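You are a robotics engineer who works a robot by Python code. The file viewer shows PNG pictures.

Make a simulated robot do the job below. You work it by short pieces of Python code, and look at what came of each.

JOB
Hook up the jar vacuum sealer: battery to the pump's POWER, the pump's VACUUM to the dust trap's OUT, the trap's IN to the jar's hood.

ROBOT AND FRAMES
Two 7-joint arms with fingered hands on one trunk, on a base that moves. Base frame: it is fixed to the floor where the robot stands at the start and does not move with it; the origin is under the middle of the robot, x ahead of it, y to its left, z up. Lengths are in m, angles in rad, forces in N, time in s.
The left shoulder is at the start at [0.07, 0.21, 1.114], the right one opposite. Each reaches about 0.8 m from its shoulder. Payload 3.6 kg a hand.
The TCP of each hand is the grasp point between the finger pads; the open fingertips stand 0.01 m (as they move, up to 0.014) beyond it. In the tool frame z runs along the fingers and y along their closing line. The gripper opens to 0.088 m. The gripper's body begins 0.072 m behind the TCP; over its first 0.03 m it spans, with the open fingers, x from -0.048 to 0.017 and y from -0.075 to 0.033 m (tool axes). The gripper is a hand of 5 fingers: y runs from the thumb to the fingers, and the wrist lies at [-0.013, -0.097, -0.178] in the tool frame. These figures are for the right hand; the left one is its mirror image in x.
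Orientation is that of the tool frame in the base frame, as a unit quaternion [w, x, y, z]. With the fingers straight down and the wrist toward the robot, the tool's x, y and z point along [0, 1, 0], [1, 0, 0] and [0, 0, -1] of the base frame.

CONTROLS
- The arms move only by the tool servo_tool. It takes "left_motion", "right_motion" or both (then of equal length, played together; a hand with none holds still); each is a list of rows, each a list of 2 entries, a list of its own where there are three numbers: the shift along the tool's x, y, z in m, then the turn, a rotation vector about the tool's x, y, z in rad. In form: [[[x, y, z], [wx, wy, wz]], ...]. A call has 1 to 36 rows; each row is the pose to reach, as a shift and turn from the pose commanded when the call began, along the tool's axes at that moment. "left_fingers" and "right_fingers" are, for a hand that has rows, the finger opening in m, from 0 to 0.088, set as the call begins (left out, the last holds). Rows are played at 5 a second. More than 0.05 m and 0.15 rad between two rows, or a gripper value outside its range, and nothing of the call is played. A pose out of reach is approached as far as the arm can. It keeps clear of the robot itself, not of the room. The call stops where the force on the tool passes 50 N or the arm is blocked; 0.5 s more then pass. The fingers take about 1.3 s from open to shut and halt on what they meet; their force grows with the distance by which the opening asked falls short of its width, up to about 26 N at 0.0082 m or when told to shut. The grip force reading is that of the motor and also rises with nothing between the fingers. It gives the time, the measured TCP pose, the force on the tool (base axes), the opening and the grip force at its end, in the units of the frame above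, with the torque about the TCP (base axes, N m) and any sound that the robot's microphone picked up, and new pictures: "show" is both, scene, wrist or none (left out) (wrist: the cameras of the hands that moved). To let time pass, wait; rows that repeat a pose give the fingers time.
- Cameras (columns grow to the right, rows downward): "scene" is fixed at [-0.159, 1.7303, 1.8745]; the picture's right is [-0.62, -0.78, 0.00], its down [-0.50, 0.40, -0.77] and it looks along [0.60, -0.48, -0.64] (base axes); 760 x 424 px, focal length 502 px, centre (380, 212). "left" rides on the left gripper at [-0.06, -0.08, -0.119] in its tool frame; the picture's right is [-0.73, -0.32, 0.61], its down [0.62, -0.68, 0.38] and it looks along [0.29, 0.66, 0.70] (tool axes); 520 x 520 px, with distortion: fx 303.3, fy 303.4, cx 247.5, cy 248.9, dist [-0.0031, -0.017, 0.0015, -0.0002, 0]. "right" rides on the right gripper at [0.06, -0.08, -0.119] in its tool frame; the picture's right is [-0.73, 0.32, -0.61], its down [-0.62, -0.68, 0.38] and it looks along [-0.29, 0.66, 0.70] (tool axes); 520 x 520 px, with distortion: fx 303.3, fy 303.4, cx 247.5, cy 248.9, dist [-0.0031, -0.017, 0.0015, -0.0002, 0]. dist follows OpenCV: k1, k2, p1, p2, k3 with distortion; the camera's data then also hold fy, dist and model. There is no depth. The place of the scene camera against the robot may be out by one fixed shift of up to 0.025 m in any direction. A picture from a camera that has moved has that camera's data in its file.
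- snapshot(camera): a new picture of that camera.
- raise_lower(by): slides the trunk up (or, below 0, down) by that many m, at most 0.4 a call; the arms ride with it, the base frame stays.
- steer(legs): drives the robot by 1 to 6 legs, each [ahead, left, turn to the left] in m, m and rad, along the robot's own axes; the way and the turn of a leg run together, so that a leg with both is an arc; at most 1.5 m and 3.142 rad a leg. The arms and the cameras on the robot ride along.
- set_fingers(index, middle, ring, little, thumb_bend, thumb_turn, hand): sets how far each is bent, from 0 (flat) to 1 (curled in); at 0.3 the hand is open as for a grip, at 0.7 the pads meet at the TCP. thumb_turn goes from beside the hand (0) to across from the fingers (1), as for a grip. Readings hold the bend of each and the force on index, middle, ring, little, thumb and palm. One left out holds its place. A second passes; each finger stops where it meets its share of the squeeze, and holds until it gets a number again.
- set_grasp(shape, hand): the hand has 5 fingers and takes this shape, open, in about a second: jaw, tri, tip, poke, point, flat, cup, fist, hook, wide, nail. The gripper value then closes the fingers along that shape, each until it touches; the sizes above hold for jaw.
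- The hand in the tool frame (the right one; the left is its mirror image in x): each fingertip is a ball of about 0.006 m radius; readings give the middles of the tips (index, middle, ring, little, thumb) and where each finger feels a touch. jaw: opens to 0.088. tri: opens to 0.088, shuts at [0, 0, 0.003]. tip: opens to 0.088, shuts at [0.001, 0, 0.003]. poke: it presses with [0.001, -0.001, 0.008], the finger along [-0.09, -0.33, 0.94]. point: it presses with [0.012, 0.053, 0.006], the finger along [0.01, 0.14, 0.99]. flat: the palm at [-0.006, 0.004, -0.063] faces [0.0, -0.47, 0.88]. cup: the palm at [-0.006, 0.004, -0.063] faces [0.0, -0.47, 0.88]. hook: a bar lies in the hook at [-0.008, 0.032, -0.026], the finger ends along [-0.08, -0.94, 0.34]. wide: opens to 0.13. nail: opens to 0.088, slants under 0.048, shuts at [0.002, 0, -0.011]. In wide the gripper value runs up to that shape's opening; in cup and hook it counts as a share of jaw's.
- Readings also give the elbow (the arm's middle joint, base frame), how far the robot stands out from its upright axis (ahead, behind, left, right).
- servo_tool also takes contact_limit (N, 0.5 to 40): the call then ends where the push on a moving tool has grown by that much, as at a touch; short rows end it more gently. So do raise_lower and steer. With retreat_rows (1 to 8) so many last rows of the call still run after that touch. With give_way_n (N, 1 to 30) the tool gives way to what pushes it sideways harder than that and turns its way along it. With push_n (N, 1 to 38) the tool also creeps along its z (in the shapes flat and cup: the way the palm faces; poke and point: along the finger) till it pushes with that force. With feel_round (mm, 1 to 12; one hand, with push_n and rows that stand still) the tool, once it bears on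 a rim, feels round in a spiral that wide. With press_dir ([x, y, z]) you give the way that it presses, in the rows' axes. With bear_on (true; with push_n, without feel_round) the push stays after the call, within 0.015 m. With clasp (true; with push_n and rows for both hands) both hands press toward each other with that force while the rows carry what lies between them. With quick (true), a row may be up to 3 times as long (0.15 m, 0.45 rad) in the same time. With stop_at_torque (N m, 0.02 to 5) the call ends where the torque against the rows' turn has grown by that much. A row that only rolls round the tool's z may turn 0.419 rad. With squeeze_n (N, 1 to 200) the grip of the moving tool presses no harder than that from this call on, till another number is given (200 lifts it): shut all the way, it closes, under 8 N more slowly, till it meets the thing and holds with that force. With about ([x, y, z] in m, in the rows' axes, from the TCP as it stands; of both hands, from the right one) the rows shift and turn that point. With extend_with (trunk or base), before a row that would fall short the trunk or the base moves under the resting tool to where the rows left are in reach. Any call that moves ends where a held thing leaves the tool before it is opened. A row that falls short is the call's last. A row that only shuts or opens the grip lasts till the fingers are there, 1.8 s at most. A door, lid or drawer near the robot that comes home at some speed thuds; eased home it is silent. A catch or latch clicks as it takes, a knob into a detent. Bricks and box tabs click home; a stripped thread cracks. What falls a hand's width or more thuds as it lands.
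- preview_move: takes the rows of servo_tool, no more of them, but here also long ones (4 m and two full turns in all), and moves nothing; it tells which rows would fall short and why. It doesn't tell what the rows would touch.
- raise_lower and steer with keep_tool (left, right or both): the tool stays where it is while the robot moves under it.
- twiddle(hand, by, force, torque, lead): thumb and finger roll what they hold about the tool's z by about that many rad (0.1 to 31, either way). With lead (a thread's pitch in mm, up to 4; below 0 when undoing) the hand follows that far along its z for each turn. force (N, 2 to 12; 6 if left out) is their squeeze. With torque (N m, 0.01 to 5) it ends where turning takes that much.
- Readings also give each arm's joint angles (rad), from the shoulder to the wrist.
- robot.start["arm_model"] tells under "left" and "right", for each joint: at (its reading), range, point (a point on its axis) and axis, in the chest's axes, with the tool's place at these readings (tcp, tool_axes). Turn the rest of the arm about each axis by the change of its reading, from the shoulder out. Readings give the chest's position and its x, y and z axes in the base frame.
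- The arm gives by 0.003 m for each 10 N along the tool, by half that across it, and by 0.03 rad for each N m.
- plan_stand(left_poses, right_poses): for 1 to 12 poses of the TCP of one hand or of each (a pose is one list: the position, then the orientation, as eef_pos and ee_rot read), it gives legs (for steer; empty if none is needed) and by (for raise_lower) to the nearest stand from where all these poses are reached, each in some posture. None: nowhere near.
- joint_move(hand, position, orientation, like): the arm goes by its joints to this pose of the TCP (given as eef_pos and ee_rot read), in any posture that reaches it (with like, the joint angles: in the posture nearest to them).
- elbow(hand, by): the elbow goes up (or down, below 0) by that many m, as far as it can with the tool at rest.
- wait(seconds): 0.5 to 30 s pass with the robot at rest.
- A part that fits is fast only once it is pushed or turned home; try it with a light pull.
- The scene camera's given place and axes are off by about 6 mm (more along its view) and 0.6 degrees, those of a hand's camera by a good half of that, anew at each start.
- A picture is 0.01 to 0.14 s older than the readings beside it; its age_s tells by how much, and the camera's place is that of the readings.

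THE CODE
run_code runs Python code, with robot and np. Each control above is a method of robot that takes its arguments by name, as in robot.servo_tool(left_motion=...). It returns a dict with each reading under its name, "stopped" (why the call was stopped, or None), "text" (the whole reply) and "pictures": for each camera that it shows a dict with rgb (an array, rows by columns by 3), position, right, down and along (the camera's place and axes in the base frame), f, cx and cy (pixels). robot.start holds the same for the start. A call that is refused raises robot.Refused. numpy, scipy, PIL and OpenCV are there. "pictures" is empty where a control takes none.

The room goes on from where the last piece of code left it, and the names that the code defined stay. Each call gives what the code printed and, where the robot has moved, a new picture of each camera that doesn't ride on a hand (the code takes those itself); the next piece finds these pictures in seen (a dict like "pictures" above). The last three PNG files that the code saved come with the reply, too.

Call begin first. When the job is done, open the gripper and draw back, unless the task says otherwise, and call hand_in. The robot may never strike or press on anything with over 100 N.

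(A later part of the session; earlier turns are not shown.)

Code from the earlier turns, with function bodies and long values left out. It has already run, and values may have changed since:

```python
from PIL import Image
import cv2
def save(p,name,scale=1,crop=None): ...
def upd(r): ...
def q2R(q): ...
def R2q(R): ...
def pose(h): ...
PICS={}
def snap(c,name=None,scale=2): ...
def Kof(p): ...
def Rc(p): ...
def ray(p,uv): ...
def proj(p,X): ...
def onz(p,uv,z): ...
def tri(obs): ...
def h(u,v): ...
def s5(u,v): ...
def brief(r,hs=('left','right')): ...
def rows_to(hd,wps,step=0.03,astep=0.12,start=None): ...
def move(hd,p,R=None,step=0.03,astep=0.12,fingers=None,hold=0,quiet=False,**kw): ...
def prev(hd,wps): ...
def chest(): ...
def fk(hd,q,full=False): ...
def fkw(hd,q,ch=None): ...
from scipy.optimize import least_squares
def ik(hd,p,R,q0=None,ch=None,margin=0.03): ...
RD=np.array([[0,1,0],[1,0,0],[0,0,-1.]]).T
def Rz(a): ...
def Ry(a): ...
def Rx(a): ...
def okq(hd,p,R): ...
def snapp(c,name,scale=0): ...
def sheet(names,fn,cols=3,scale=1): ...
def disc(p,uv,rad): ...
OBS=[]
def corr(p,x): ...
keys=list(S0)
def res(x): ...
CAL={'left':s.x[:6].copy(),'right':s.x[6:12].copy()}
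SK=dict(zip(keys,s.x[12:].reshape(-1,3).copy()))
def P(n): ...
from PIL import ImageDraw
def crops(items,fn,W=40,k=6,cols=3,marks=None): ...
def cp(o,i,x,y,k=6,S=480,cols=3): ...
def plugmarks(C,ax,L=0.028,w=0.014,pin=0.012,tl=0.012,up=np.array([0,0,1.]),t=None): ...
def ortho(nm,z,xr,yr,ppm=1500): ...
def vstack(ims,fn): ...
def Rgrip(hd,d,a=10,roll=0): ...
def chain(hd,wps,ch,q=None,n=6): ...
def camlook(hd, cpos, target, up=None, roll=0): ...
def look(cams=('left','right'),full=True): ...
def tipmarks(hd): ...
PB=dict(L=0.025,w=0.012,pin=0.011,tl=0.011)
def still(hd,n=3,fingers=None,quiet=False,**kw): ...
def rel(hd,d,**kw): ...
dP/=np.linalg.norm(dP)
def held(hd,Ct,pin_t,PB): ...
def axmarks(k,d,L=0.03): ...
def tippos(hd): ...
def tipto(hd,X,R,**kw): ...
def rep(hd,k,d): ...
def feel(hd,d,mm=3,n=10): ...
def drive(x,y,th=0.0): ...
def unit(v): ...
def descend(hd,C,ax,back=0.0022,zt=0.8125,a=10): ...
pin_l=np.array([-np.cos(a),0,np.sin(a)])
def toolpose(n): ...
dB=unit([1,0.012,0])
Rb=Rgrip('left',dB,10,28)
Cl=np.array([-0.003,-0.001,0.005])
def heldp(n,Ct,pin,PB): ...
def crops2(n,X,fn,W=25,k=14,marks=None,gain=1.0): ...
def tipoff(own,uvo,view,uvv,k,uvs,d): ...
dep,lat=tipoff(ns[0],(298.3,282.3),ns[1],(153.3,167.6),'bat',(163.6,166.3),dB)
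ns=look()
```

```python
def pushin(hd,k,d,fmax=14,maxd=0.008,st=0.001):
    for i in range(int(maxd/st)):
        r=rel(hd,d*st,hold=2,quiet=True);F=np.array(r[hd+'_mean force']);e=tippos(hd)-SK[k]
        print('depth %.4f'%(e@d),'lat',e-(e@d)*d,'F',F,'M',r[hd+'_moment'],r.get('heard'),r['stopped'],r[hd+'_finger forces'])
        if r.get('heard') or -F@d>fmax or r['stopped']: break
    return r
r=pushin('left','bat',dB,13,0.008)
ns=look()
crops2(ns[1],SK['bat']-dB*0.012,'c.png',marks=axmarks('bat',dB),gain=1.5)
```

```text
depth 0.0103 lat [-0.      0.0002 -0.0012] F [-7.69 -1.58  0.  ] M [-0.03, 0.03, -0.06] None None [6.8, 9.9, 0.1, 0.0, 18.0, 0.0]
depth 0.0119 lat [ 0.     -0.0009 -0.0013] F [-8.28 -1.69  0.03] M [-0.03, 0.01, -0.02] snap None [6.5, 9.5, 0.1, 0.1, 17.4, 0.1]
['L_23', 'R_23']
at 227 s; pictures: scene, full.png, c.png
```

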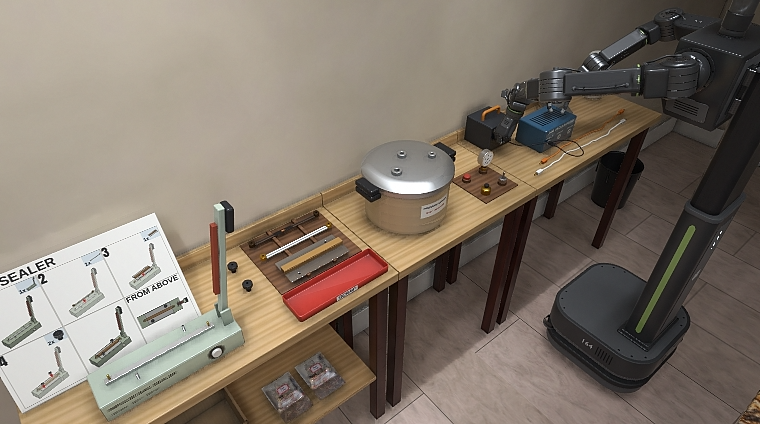

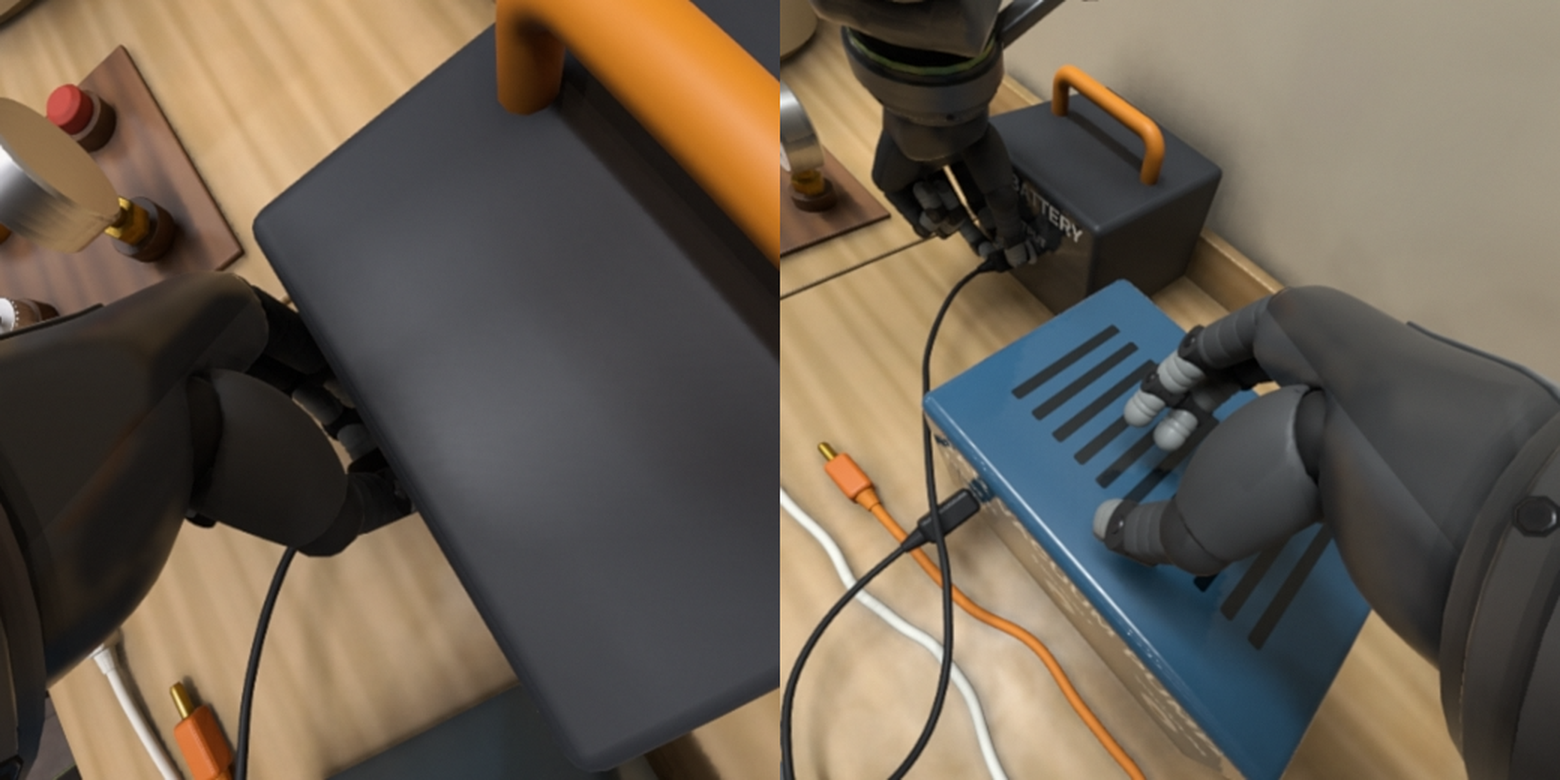

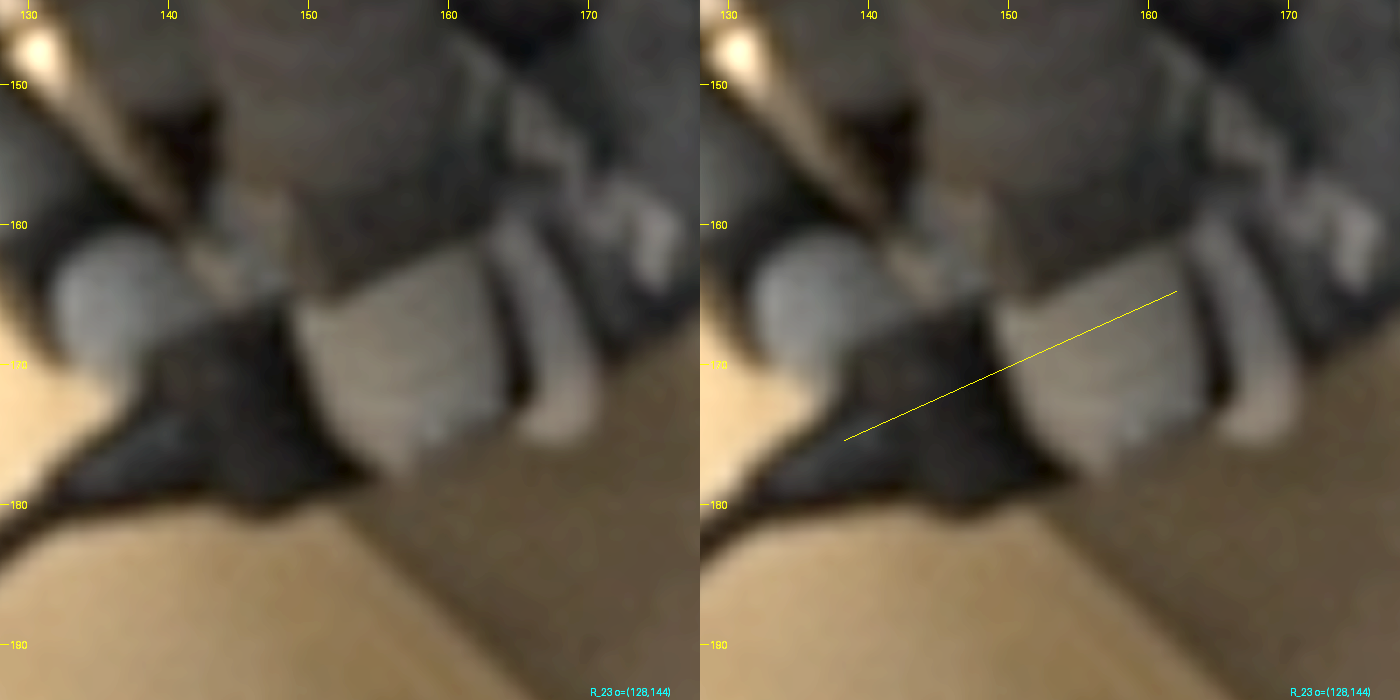

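```python
r=pushin('left','bat',dB,11.5,0.002)
def pulltest(hd,k,d,f=1.8,n=12):
    for i in range(n):
        r=rel(hd,-d*0.0008,hold=3,quiet=True);F=np.array(r[hd+'_mean force']);e=tippos(hd)-SK[k]
        print('depth %.4f'%(e@d),'F',F,r.get('heard'))
        if F@d>f or r.get('heard'): break
    return r
na=look(('right',),full=False)
r=pulltest('left','bat',dB)
def release(hd,d,w=0.028,back=0.008,up=0.05):
    rel(hd,d*0.0005,hold=1,quiet=True);still(hd,5,fingers=w)
    p,R=pose(hd);return move(hd,p-R[:,2]*up-d*back,R,step=0.01)
r=release('left',dB)
ns=look()
crops([(n,SK['bat']-dB*0.012) for n in na+ns[::-1]],'c.png',W=30,k=8,cols=3,marks=plugmarks(SK['bat']-dB*0.0125,dB,up=-Rb[:,2],**PB))
```

```text
depth 0.0134 lat [ 0.     -0.0015 -0.0001] F [-8.62 -1.14 -0.43] M [-0.02, 0.03, 0.0] None None [6.9, 9.3, 0.0, 0.0, 17.0, 0.1]
depth 0.0138 lat [ 0.     -0.0015 -0.0004] F [-10.46  -1.47  -0.44] M [0.0, 0.06, -0.02] None None [6.7, 9.5, 0.0, 0.0, 17.1, 0.0]
['R_24']
depth 0.0139 F [-10.07  -1.03   0.09] None
depth 0.0122 F [-8.47 -0.43 -1.29] None
depth 0.0118 F [-7.   -1.13 -0.7 ] None
depth 0.0114 F [-4.85 -1.42 -1.97] None
depth 0.0111 F [-3.05 -1.41 -0.96] None
depth 0.0110 F [-2.34 -1.35 -0.65] None
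depth 0.0111 F [ 1.46 -1.88 -1.24] None
depth 0.0109 F [ 1.95 -2.27 -1.28] None
t=239.2 stopped=None
 left pos [0.8612, 0.3208, 0.8534] F [1.2, 0.4, -0.7] M [0.02, -0.02, 0.02] w 0.0288 g 0.0 ff [0.1, 0.0, 0.1, 0.0, 0.0, 0.0]
t=240.9 stopped=None
 left pos [0.8449, 0.3441, 0.8987] F [-0.4, 0.1, -0.2] M [-0.01, 0.0, 0.02] w 0.0288 g 0.1 ff [0.0, 0.1, 0.1, 0.1, 0.1, 0.1]
['L_25', 'R_25']
at 241 s; pictures: scene, full.png, c.png
```

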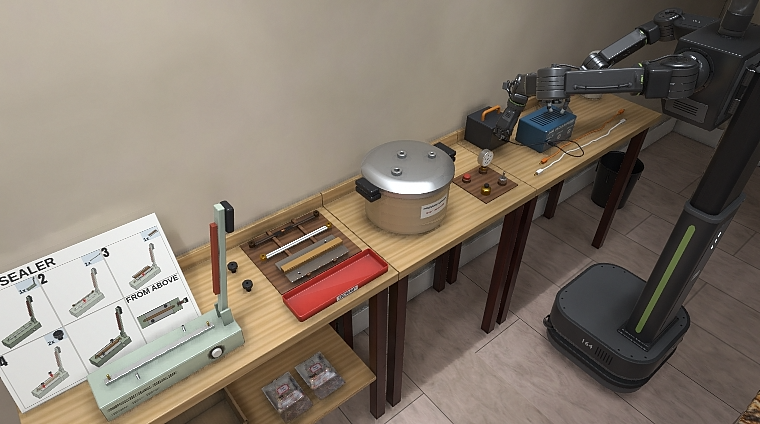

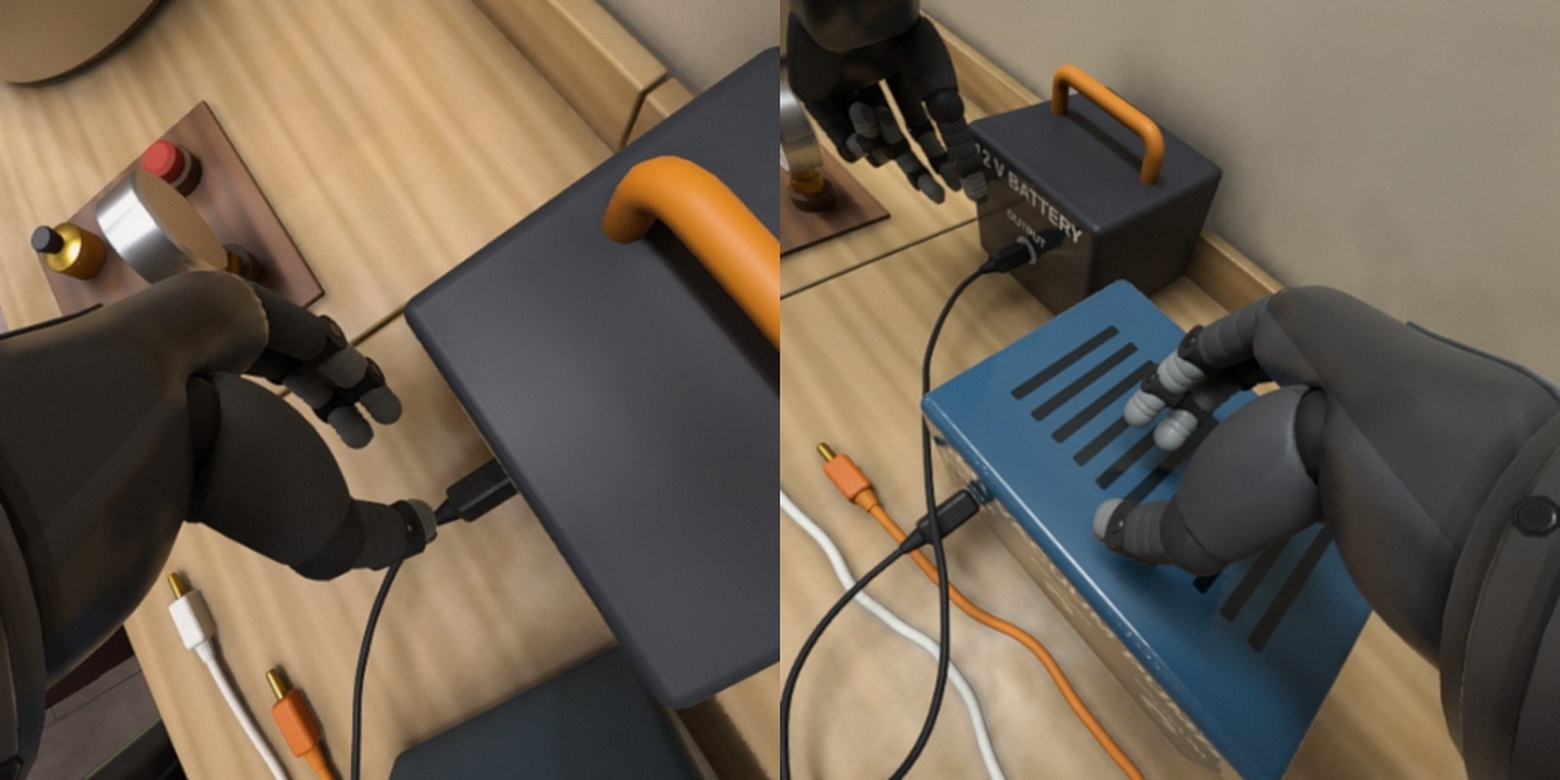

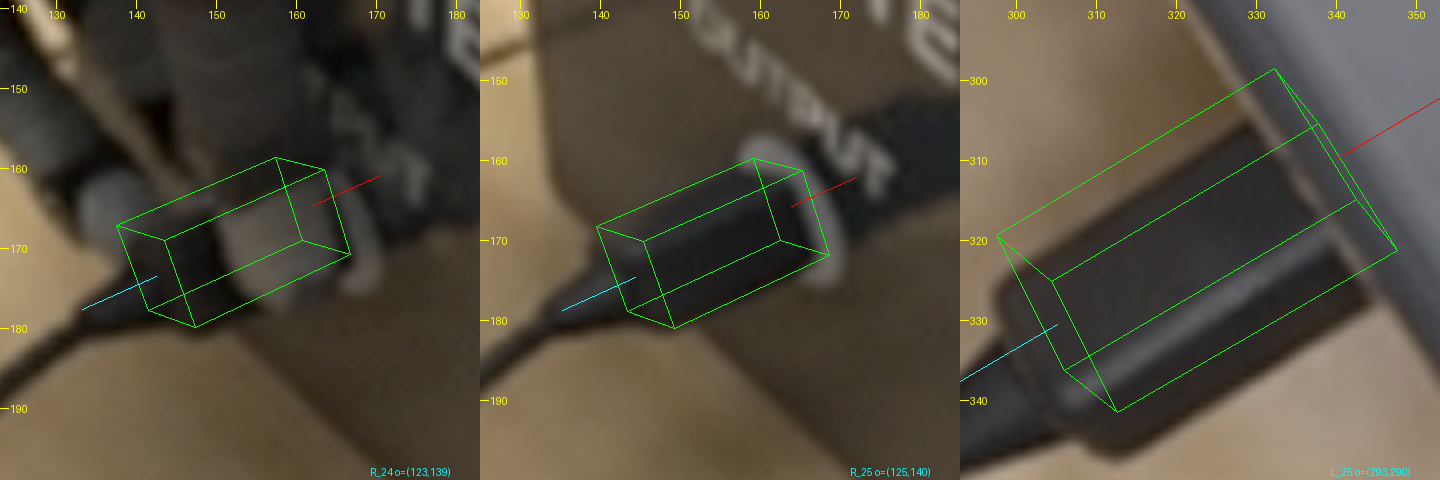

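```python
r=move('left',[0.80,0.345,0.99],None)
r=move('right',[0.70,-0.06,1.0],Rz(20)@RD)
r=move('left',[0.70,0.36,1.0],Rz(-15)@RD,astep=0.1)
r=drive(0.19,0.11)
ns=look()
vstack([ortho(n,0.806,(0.52,0.9),(-0.2,0.42),1800) for n in ns],'o.png')
save(robot.snapshot(camera='scene')['pictures']['scene'],'sc.png',5,(470,60,680,210))
```

```text
t=242.8 stopped=None
 left pos [0.8005, 0.3473, 0.989] F [0.1, 0.5, -0.1] M [0.0, 0.0, -0.02] w 0.0288 g 0.0 ff [0.0, 0.0, 0.0, 0.0, 0.0, 0.0]
t=245.0 stopped=None
 right pos [0.6987, -0.0582, 1.001] F [0.0, -1.1, 0.6] M [0.0, -0.01, -0.02] w 0.0262 g 0.1 ff [0.0, 0.1, 0.0, 0.1, 0.1, 0.1]
t=249.6 stopped=None
 left pos [0.6979, 0.3595, 1.0017] F [0.6, 0.2, 0.8] M [-0.01, -0.01, -0.01] w 0.0288 g 0.1 ff [0.0, 0.0, 0.0, 0.0, 0.0, 0.0]
t=251.6 stopped=None
 left pos [0.6063, 0.3615, 1.0011] F [0.3, 1.0, -0.9] M [-0.03, -0.02, 0.01] w 0.0288 g 0.0 ff [0.0, 0.0, 0.0, 0.1, 0.1, 0.0]
 right pos [0.6045, -0.0547, 1.0011] F [1.1, -0.5, 0.5] M [-0.02, 0.03, 0.01] w 0.0262 g 0.1 ff [0.0, 0.1, 0.1, 0.0, 0.0, 0.1]
[0.1924, 0.1097, 0.016] [0.472, 0.267, 0.573, 0.543]
['L_26', 'R_26']
at 252 s; pictures: scene, full.png, o.png, sc.png
```

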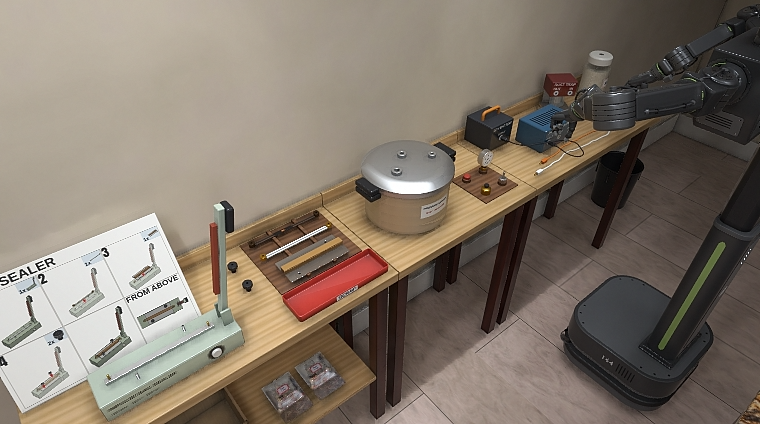

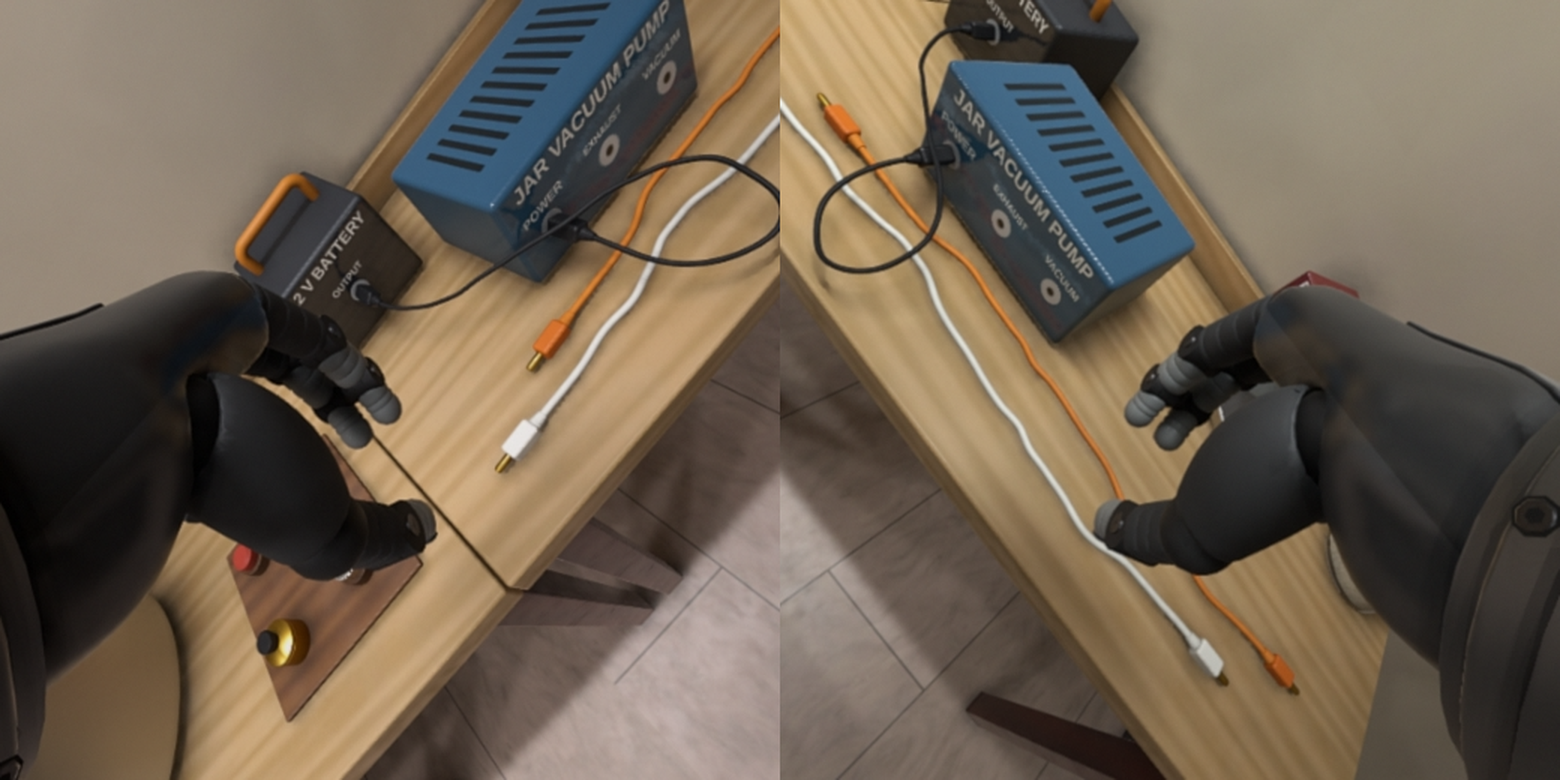

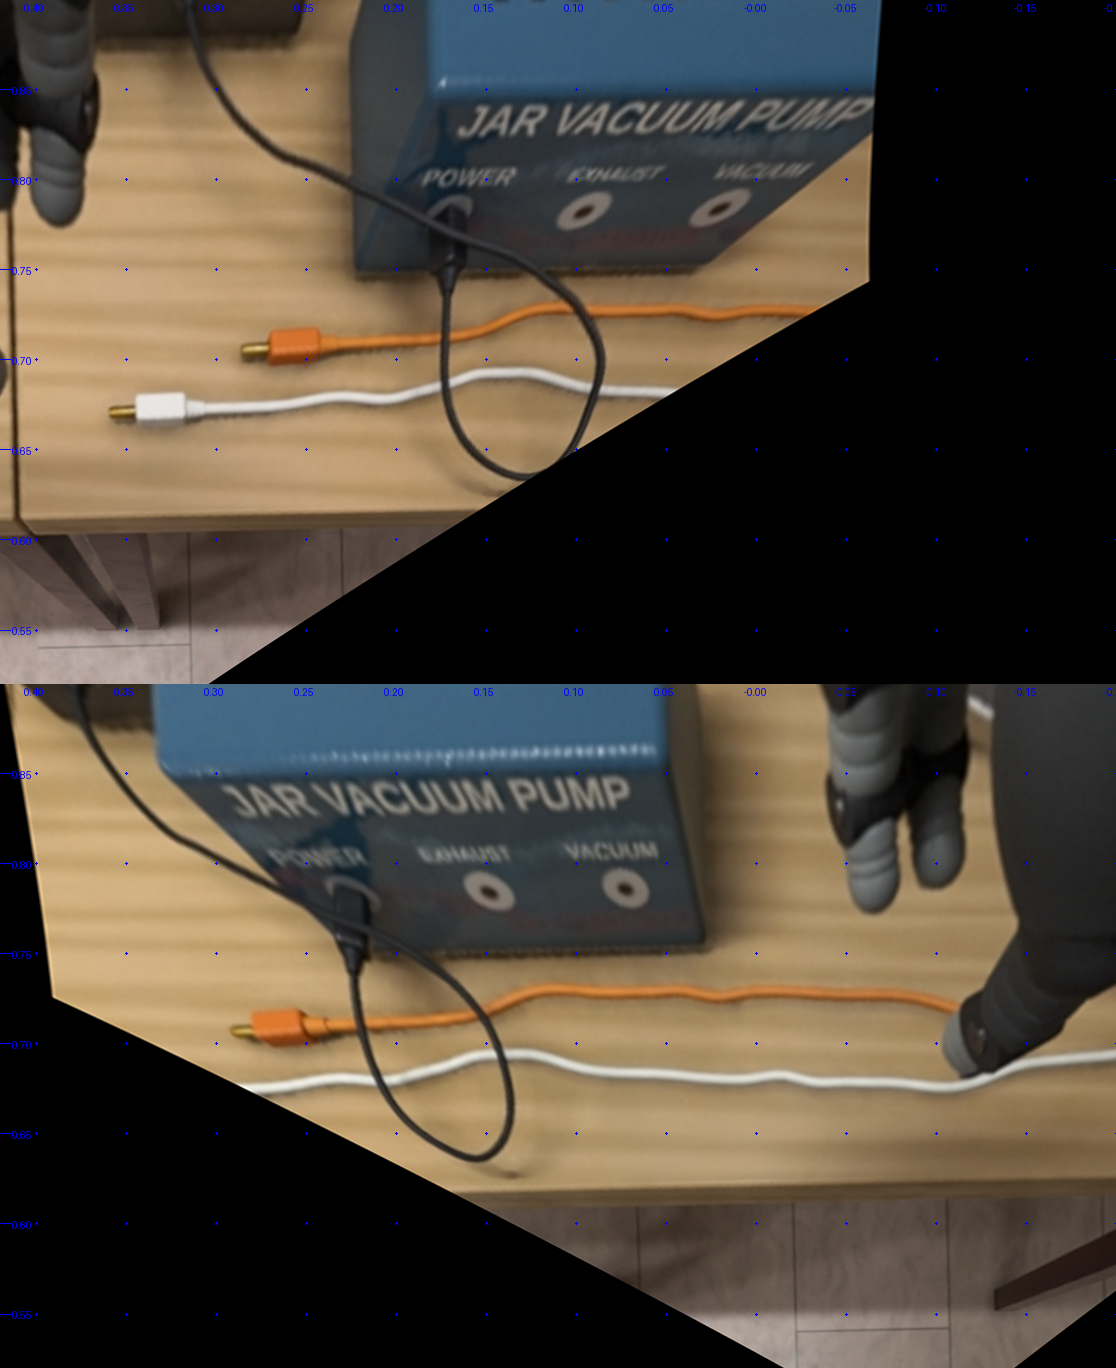

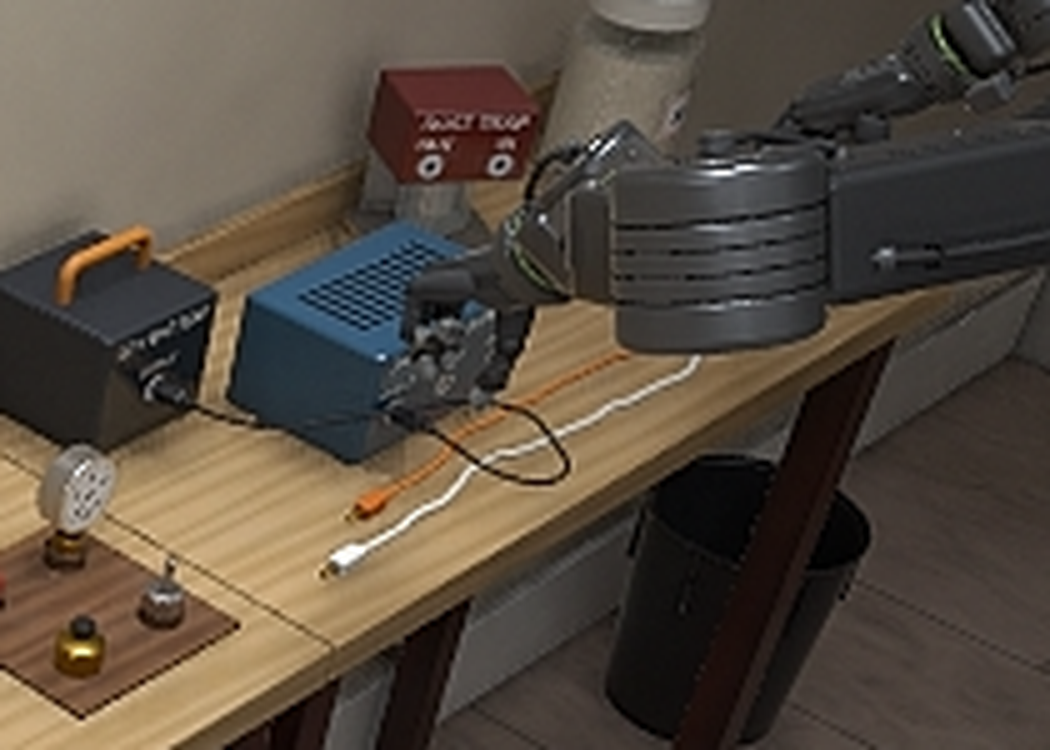

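```python
ims=[ortho('L_8',0.809,(0.655,0.725),(0.23,0.37),6000),ortho('L_14',0.809,(0.68,0.765),(-0.365,-0.225),6000)]
vstack(ims,'o.png')
def faceview(nm,X,d,half=0.02,ppm=9000):
    p=P(nm);d=unit(d);up=np.array([0,0,1.]) if abs(d[2])<0.9 else np.array([1.,0,0]);rt=unit(np.cross(d,up))
    g=np.arange(-half,half,1/ppm);G=X+g[None,:,None]*rt-g[:,None,None]*up
    uv=proj(p,G.reshape(-1,3)).reshape(len(g),len(g),2).astype(np.float32)
    im=cv2.remap(np.asarray(p['rgb']),uv[...,0],uv[...,1],cv2.INTER_CUBIC);t=Image.fromarray((255*(im/255.)**0.75).astype(np.uint8));dr=ImageDraw.Draw(t);c=len(g)/2
    dr.ellipse([c-1,c-1,c+1,c+1],fill='red');dr.text((3,3),nm,fill='cyan');return t
def grid(ims,fn,cols):
    w,hh=ims[0].size;im=Image.new('RGB',(w*cols,hh*((len(ims)+cols-1)//cols)))
    for i,t in enumerate(ims): im.paste(t,(w*(i%cols),hh*(i//cols)))
    im.save(fn)
e=SK['out']-SK['in'];dT=unit([e[1],-e[0],0]);print(dT,np.degrees(np.arctan2(dT[1],dT[0])))
J,e=tri([(P('R1'),h(600,117)),(P('R_17'),((1198-780)/1.5,62/1.5)),(P('RV7'),(941-520,1127-1040)),(P('RV0'),(481,215))]);print(J,e)
SK['jar']=J
grid([faceview('R_2',SK['pow'],dP),faceview('RV7',SK['vac'],dP),faceview('RV7',SK['out'],dT),faceview('RV7',SK['in'],dT),faceview('L_14',SK['out'],dT),faceview('L_14',SK['in'],dT),faceview('R1',J,[0,0,-1]),faceview('R_17',J,[0,0,-1])],'f.png',4)
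```

```text
[ 0.8256 -0.5643  0.    ] -34.351080395221125
[ 0.9466 -0.366   0.9935] [array([-1.5, -2.2]), array([ 1.9, -0.4]), array([-0.6, -1.5]), array([-0.6,  3.6])]
at 252 s; pictures: o.png, f.png
```

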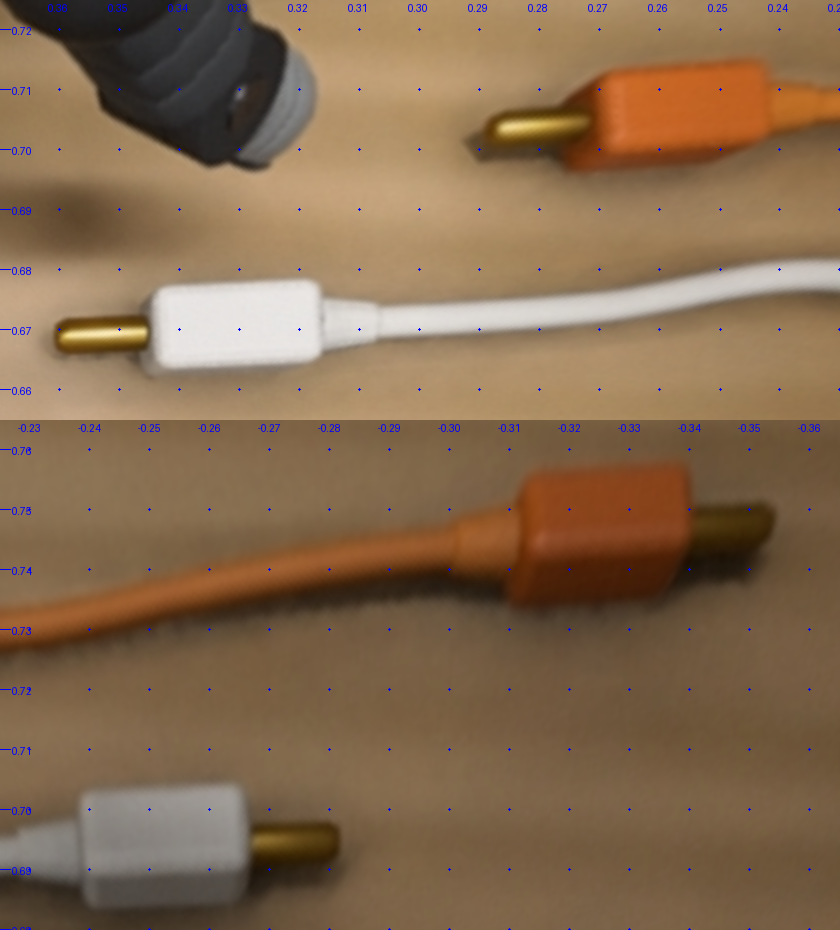

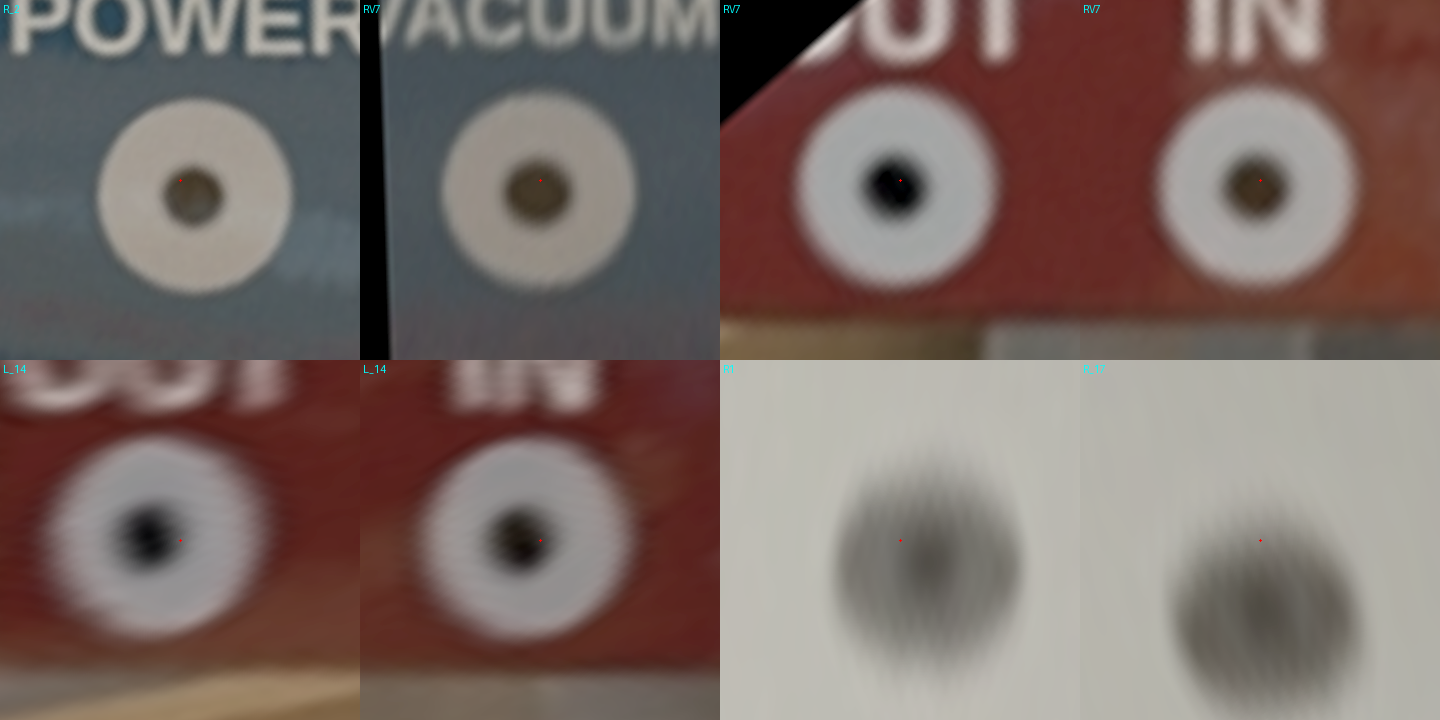

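```python
OBS2=list(OBS)
for n in ['L_1','R_1','R_2','R_3','L_4','L_8','L_14','L_18','R_18','R_19','L_26','R_26']:
    p=P(n)
    for k in keys:
        z=(SK[k]-p['position'])@p['along']
        if z<0.05: continue
        uv=proj(p,SK[k]);d=disc(p,uv,0.0115*303/z)
        if d is not None and np.linalg.norm(d[0]-uv)<7: OBS2.append((n,k,d[0]));print(n,k,np.round(d[0]-uv,1),round(z,2),end='; ')
names=sorted(set(o[0] for o in OBS2))
def fproj(p,X):
    Y=(X-p['position'])@Rc(p);x,y=Y[0]/Y[2],Y[1]/Y[2];d=p['dist'];r2=x*x+y*y;f=1+d[0]*r2+d[1]*r2*r2
    return np.array([p['f']*(x*f+2*d[2]*x*y+d[3]*(r2+2*x*x))+p['cx'],p['fy']*(y*f+d[2]*(r2+2*y*y)+2*d[3]*x*y)+p['cy']])
def res2(x):
    cams={}
    for j,n in enumerate(names):
        c=(x[:6] if n[0]=='L' else x[6:12])+x[30+6*j:36+6*j];cams[n]=corr(PICS[n],c)
    out=[]
    for n,k,uv in OBS2:
        i=keys.index(k);out+=list((fproj(cams[n],x[12+3*i:15+3*i])-uv)/0.15)
    pr=x[30:].reshape(-1,6)/np.array([.0006]*3+[.001]*3)
    return np.r_[out,x[[0,1,2,6,7,8]]/0.003,x[[3,4,5,9,10,11]]/0.005,pr.ravel()]
x0=np.r_[CAL['left'],CAL['right'],np.array([SK[k] for k in keys]).ravel(),np.zeros(6*len(names))]
s2=least_squares(res2,x0,x_scale=0.002,loss='soft_l1',f_scale=2,max_nfev=15)
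print();print(s2.x[:12]);print(x0[:12]);print(s2.x[12:30].reshape(-1,3));print(np.sqrt(np.diag(np.linalg.inv(s2.jac.T@s2.jac)))[:30]);print(s2.x[30:].reshape(-1,6).std(0),np.std(res2(s2.x)[:2*len(OBS2)])*.15)
```

```text
L_1 exh [ 0.6 -0.1] 0.31; L_1 pow [0.4 0. ] 0.29; L_1 out [0.1 0.2] 0.45; L_1 in [0.1 0.4] 0.44; R_1 pow [-0.1  0.2] 0.23; R_1 out [0.2 0.7] 0.34; R_1 bat [ 0.  -0.2] 0.29; R_2 exh [1.  3.2] 0.19; R_2 pow [1.2 3.3] 0.18; R_3 exh [0.2 1.6] 0.21; R_3 pow [0.3 1.4] 0.2; L_4 pow [ 0.4 -0.1] 0.29; L_8 out [-0.   0.8] 0.44; L_8 in [-0.2  0.9] 0.44; L_14 out [-1.6  0.1] 0.34; L_14 in [-1.2 -0.1] 0.31; L_18 bat [-0.6  0.3] 0.31; R_18 vac [-1.5 -0.1] 0.44; R_18 exh [-1.6 -0.2] 0.43; R_18 out [-1.1  0.1] 0.53; R_18 bat [-1.3 -0.4] 0.5; R_19 bat [-0.5  0.9] 0.33; L_26 vac [ 1.8 -0.7] 0.33; L_26 exh [ 1.5 -0.4] 0.33; R_26 vac [-0.  -0.5] 0.37; R_26 exh [-0.1 -0.5] 0.36; 
[-0.0004  0.0007  0.0031  0.0033 -0.0046 -0.0048  0.001  -0.0019 -0.0036  0.0002 -0.0048 -0.0006]
[ 0.0012  0.0009  0.0023  0.0041 -0.0098 -0.0046  0.0011 -0.0006 -0.0038  0.0032 -0.0045  0.0005]
[[ 0.7511  0.0599  0.846 ]
 [ 0.7495  0.1257  0.8461]
 [ 0.7481  0.1917  0.8461]
 [ 0.9238 -0.0664  0.9035]
 [ 0.89   -0.1159  0.9035]
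 [ 0.8769  0.3192  0.8507]]
[0.0006 0.0006 0.0006 0.0012 0.0013 0.0011 0.0006 0.0006 0.0006 0.0012 0.0011 0.001  0.0004 0.0004 0.0006 0.0004 0.0004 0.0006 0.0004 0.0004 0.0006 0.0006
 0.0005 0.0007 0.0006 0.0005 0.0007 0.0006 0.0005 0.0007]
[0.0004 0.0004 0.0004 0.0004 0.0005 0.0005] 0.07948662907834438
at 252 s; pictures: none, as the robot has not moved
```

```python
CAL={'left':s2.x[:6].copy(),'right':s2.x[6:12].copy()}
SK.update(dict(zip(keys,s2.x[12:30].reshape(-1,3).copy())))
PH=dict(L=0.027,w=0.014,pin=0.015,tl=0.010)
Cw=np.array([0.6942,-0.2528,0.809]);axw=unit([0.03,-1,0])
for base in [(0.30,-0.30,1.27),(0.30,-0.2,1.27),(0.30,-0.30,1.33)]:
    ch=(np.array(base),np.eye(3));print(base)
    Rt=Rgrip('left',dT,10,15)
    chain('left',[(Cw+[0,0,0.1],Rgrip('left',axw)),(Cw,Rgrip('left',axw)),(SK['out']-dT*0.06,Rt),(SK['out']-dT*0.012,Rt)],ch)
    pr,Rr=camlook('right',np.array([0.70,-0.18,1.02]),SK['out']-dT*0.02);print(pr)
    chain('right',[(pr,Rr)],ch)
```

```text
(0.3, -0.3, 1.27)
    [ 1.3   0.59 -2.02  2.21  0.32 -1.32  2.05] 0.0 0.0 elbow [0.62 0.06 1.19]
    [ 1.11  0.51 -2.09  1.93  0.11 -1.17  2.13] 0.0 0.0 elbow [0.61 0.04 1.13]
    [ 1.36  0.8  -1.82  1.49  0.99 -1.11  1.98] 0.0 0.0 elbow [0.59 0.11 1.21]
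    [ 1.35  0.64 -1.8   1.28  1.05 -1.11  1.91] 0.0 0.0 elbow [0.62 0.07 1.21]
[ 0.8209 -0.182   0.9223]
    [ 1.73 -0.22 -2.54  1.59 -2.83  0.88 -0.43] 0.003 0.046 elbow [ 0.66 -0.43  1.29]
(0.3, -0.2, 1.27)
    [ 1.36  0.21 -2.04  2.01  0.48 -1.38  2.19] 0.0 0.0 elbow [0.66 0.05 1.19]
    [ 1.17  0.15 -2.15  1.74  0.29 -1.24  2.25] 0.0 0.0 elbow [0.64 0.03 1.14]
    [ 1.38  0.57 -1.85  1.48  0.99 -1.21  2.17] 0.0 0.0 elbow [0.63 0.15 1.21]
    [ 1.36  0.42 -1.82  1.23  1.05 -1.19  2.07] 0.0 0.0 elbow [0.65 0.11 1.2 ]
[ 0.8209 -0.182   0.9223]
    [ 0.16  0.04 -0.39  1.78 -2.83  0.89 -2.97] 0.0084 0.129 elbow [ 0.44 -0.41  0.97]
(0.3, -0.3, 1.33)
    [ 1.2   0.54 -2.09  2.05  0.19 -1.23  2.11] 0.0 0.0 elbow [0.62 0.05 1.22]
    [ 1.    0.44 -2.14  1.72  0.02 -1.07  2.2 ] 0.0 0.0 elbow [0.6  0.02 1.16]
    [ 1.27  0.71 -1.88  1.34  0.95 -0.98  2.02] 0.0 0.0 elbow [0.6  0.09 1.25]
    [ 1.26  0.55 -1.85  1.12  1.03 -0.98  1.92] 0.0 0.0 elbow [0.63 0.05 1.24]
[ 0.8209 -0.182   0.9223]
    [ 1.53 -0.23 -2.54  1.4  -2.83  0.86 -0.53] 0.0062 0.096 elbow [ 0.66 -0.42  1.3 ]
at 252 s; pictures: none, as the robot has not moved
```

```python
r=drive(0.29,-0.30)
r=move('right',[0.70,-0.52,1.02],RD)
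r=move('left',[0.695,-0.23,0.96],Rgrip('left',axw),fingers=0.03)
r=move('left',Cw+[0.0,0.015,0.06],Rgrip('left',axw),hold=1)
ns=look(('left',),full=False)
crops([(n,Cw) for n in ns],'c.png',W=60,k=7,cols=1,marks=plugmarks(Cw,axw,**PH))
```

```text
t=255.3 stopped=None
 left pos [0.7062, -0.0512, 1.001] F [-0.4, -0.7, -0.1] M [0.0, -0.04, 0.0] w 0.0288 g 0.0 ff [0.0, 0.0, 0.1, 0.1, 0.0, 0.1]
 right pos [0.7036, -0.4688, 1.0011] F [-0.2, -0.5, 0.4] M [-0.01, -0.01, -0.01] w 0.0262 g 0.0 ff [0.0, 0.0, 0.1, 0.0, 0.0, 0.1]
[0.2947, -0.3051, 0.014] [0.473, 0.267, 0.572, 0.544]
t=256.4 stopped=None
 right pos [0.6998, -0.5192, 1.0188] F [0.0, 0.1, 0.0] M [-0.01, 0.01, -0.03] w 0.0262 g 0.1 ff [0.0, 0.0, 0.1, 0.1, 0.0, 0.1]
t=259.1 stopped=None
 left pos [0.6936, -0.2283, 0.9604] F [-1.0, 0.5, 0.2] M [-0.02, 0.01, 0.04] w 0.0294 g 0.2 ff [0.1, 0.0, 0.0, 0.1, 0.0, 0.0]
t=260.5 stopped=None
 left pos [0.6978, -0.2388, 0.8677] F [-0.6, -0.4, -0.1] M [0.01, 0.01, 0.03] w 0.0294 g 0.0 ff [0.0, 0.0, 0.0, 0.2, 0.0, 0.0]
['L_27']
at 261 s; pictures: scene, c.png
```

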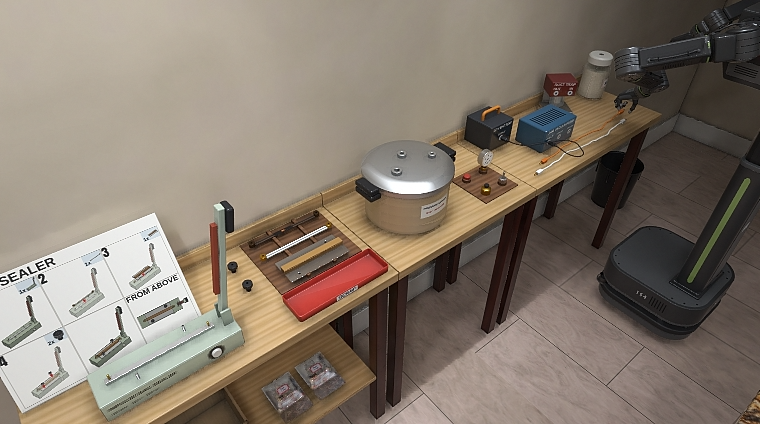

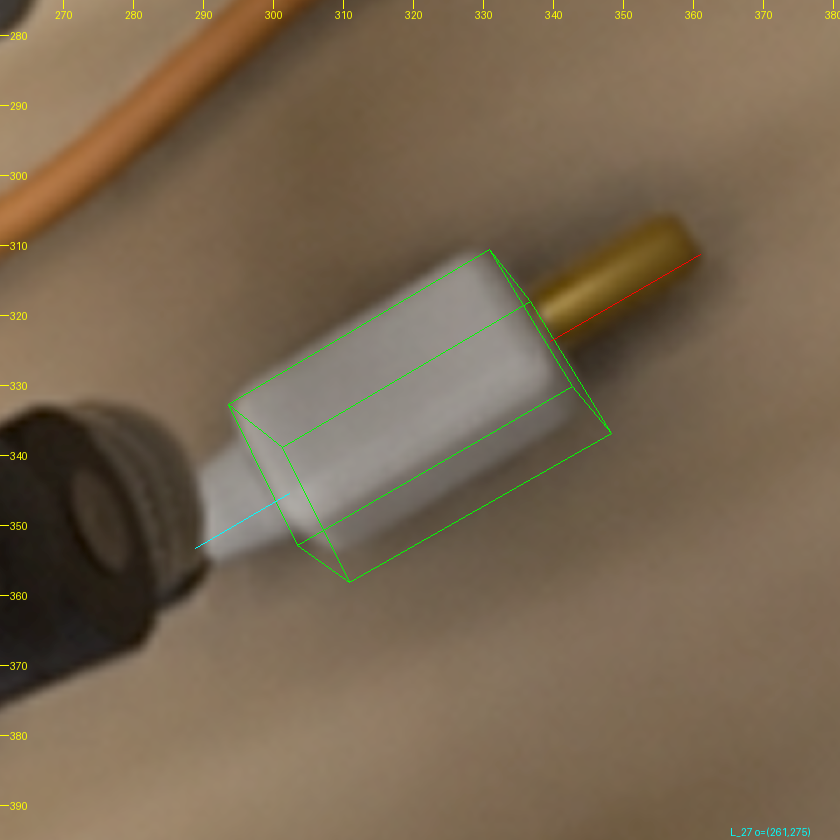

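```python
Cw=Cw+[0.002,0.0003,0]
r=descend('left',Cw,axw,back=0.002,zt=0.8135)
ns=look(('left',),full=False)
crops([(n,Cw) for n in ns],'c.png',W=60,k=7,cols=1,marks=plugmarks(Cw,axw,**PH)+tipmarks('left'))
```

```text
t=264.5 stopped=None
 left pos [0.6946, -0.2509, 0.8144] F [-0.7, 0.6, 0.0] M [0.04, 0.0, -0.03] w 0.0294 g 0.0 ff [0.0, 0.1, 0.0, 0.1, 0.0, 0.0]
target [ 0.6961 -0.2505  0.809 ] tips [[ 0.7157 -0.2578  0.8127]
 [ 0.7149 -0.2427  0.8105]
 [ 0.6734 -0.252   0.8114]]
['L_28']
at 265 s; pictures: scene, c.png
```

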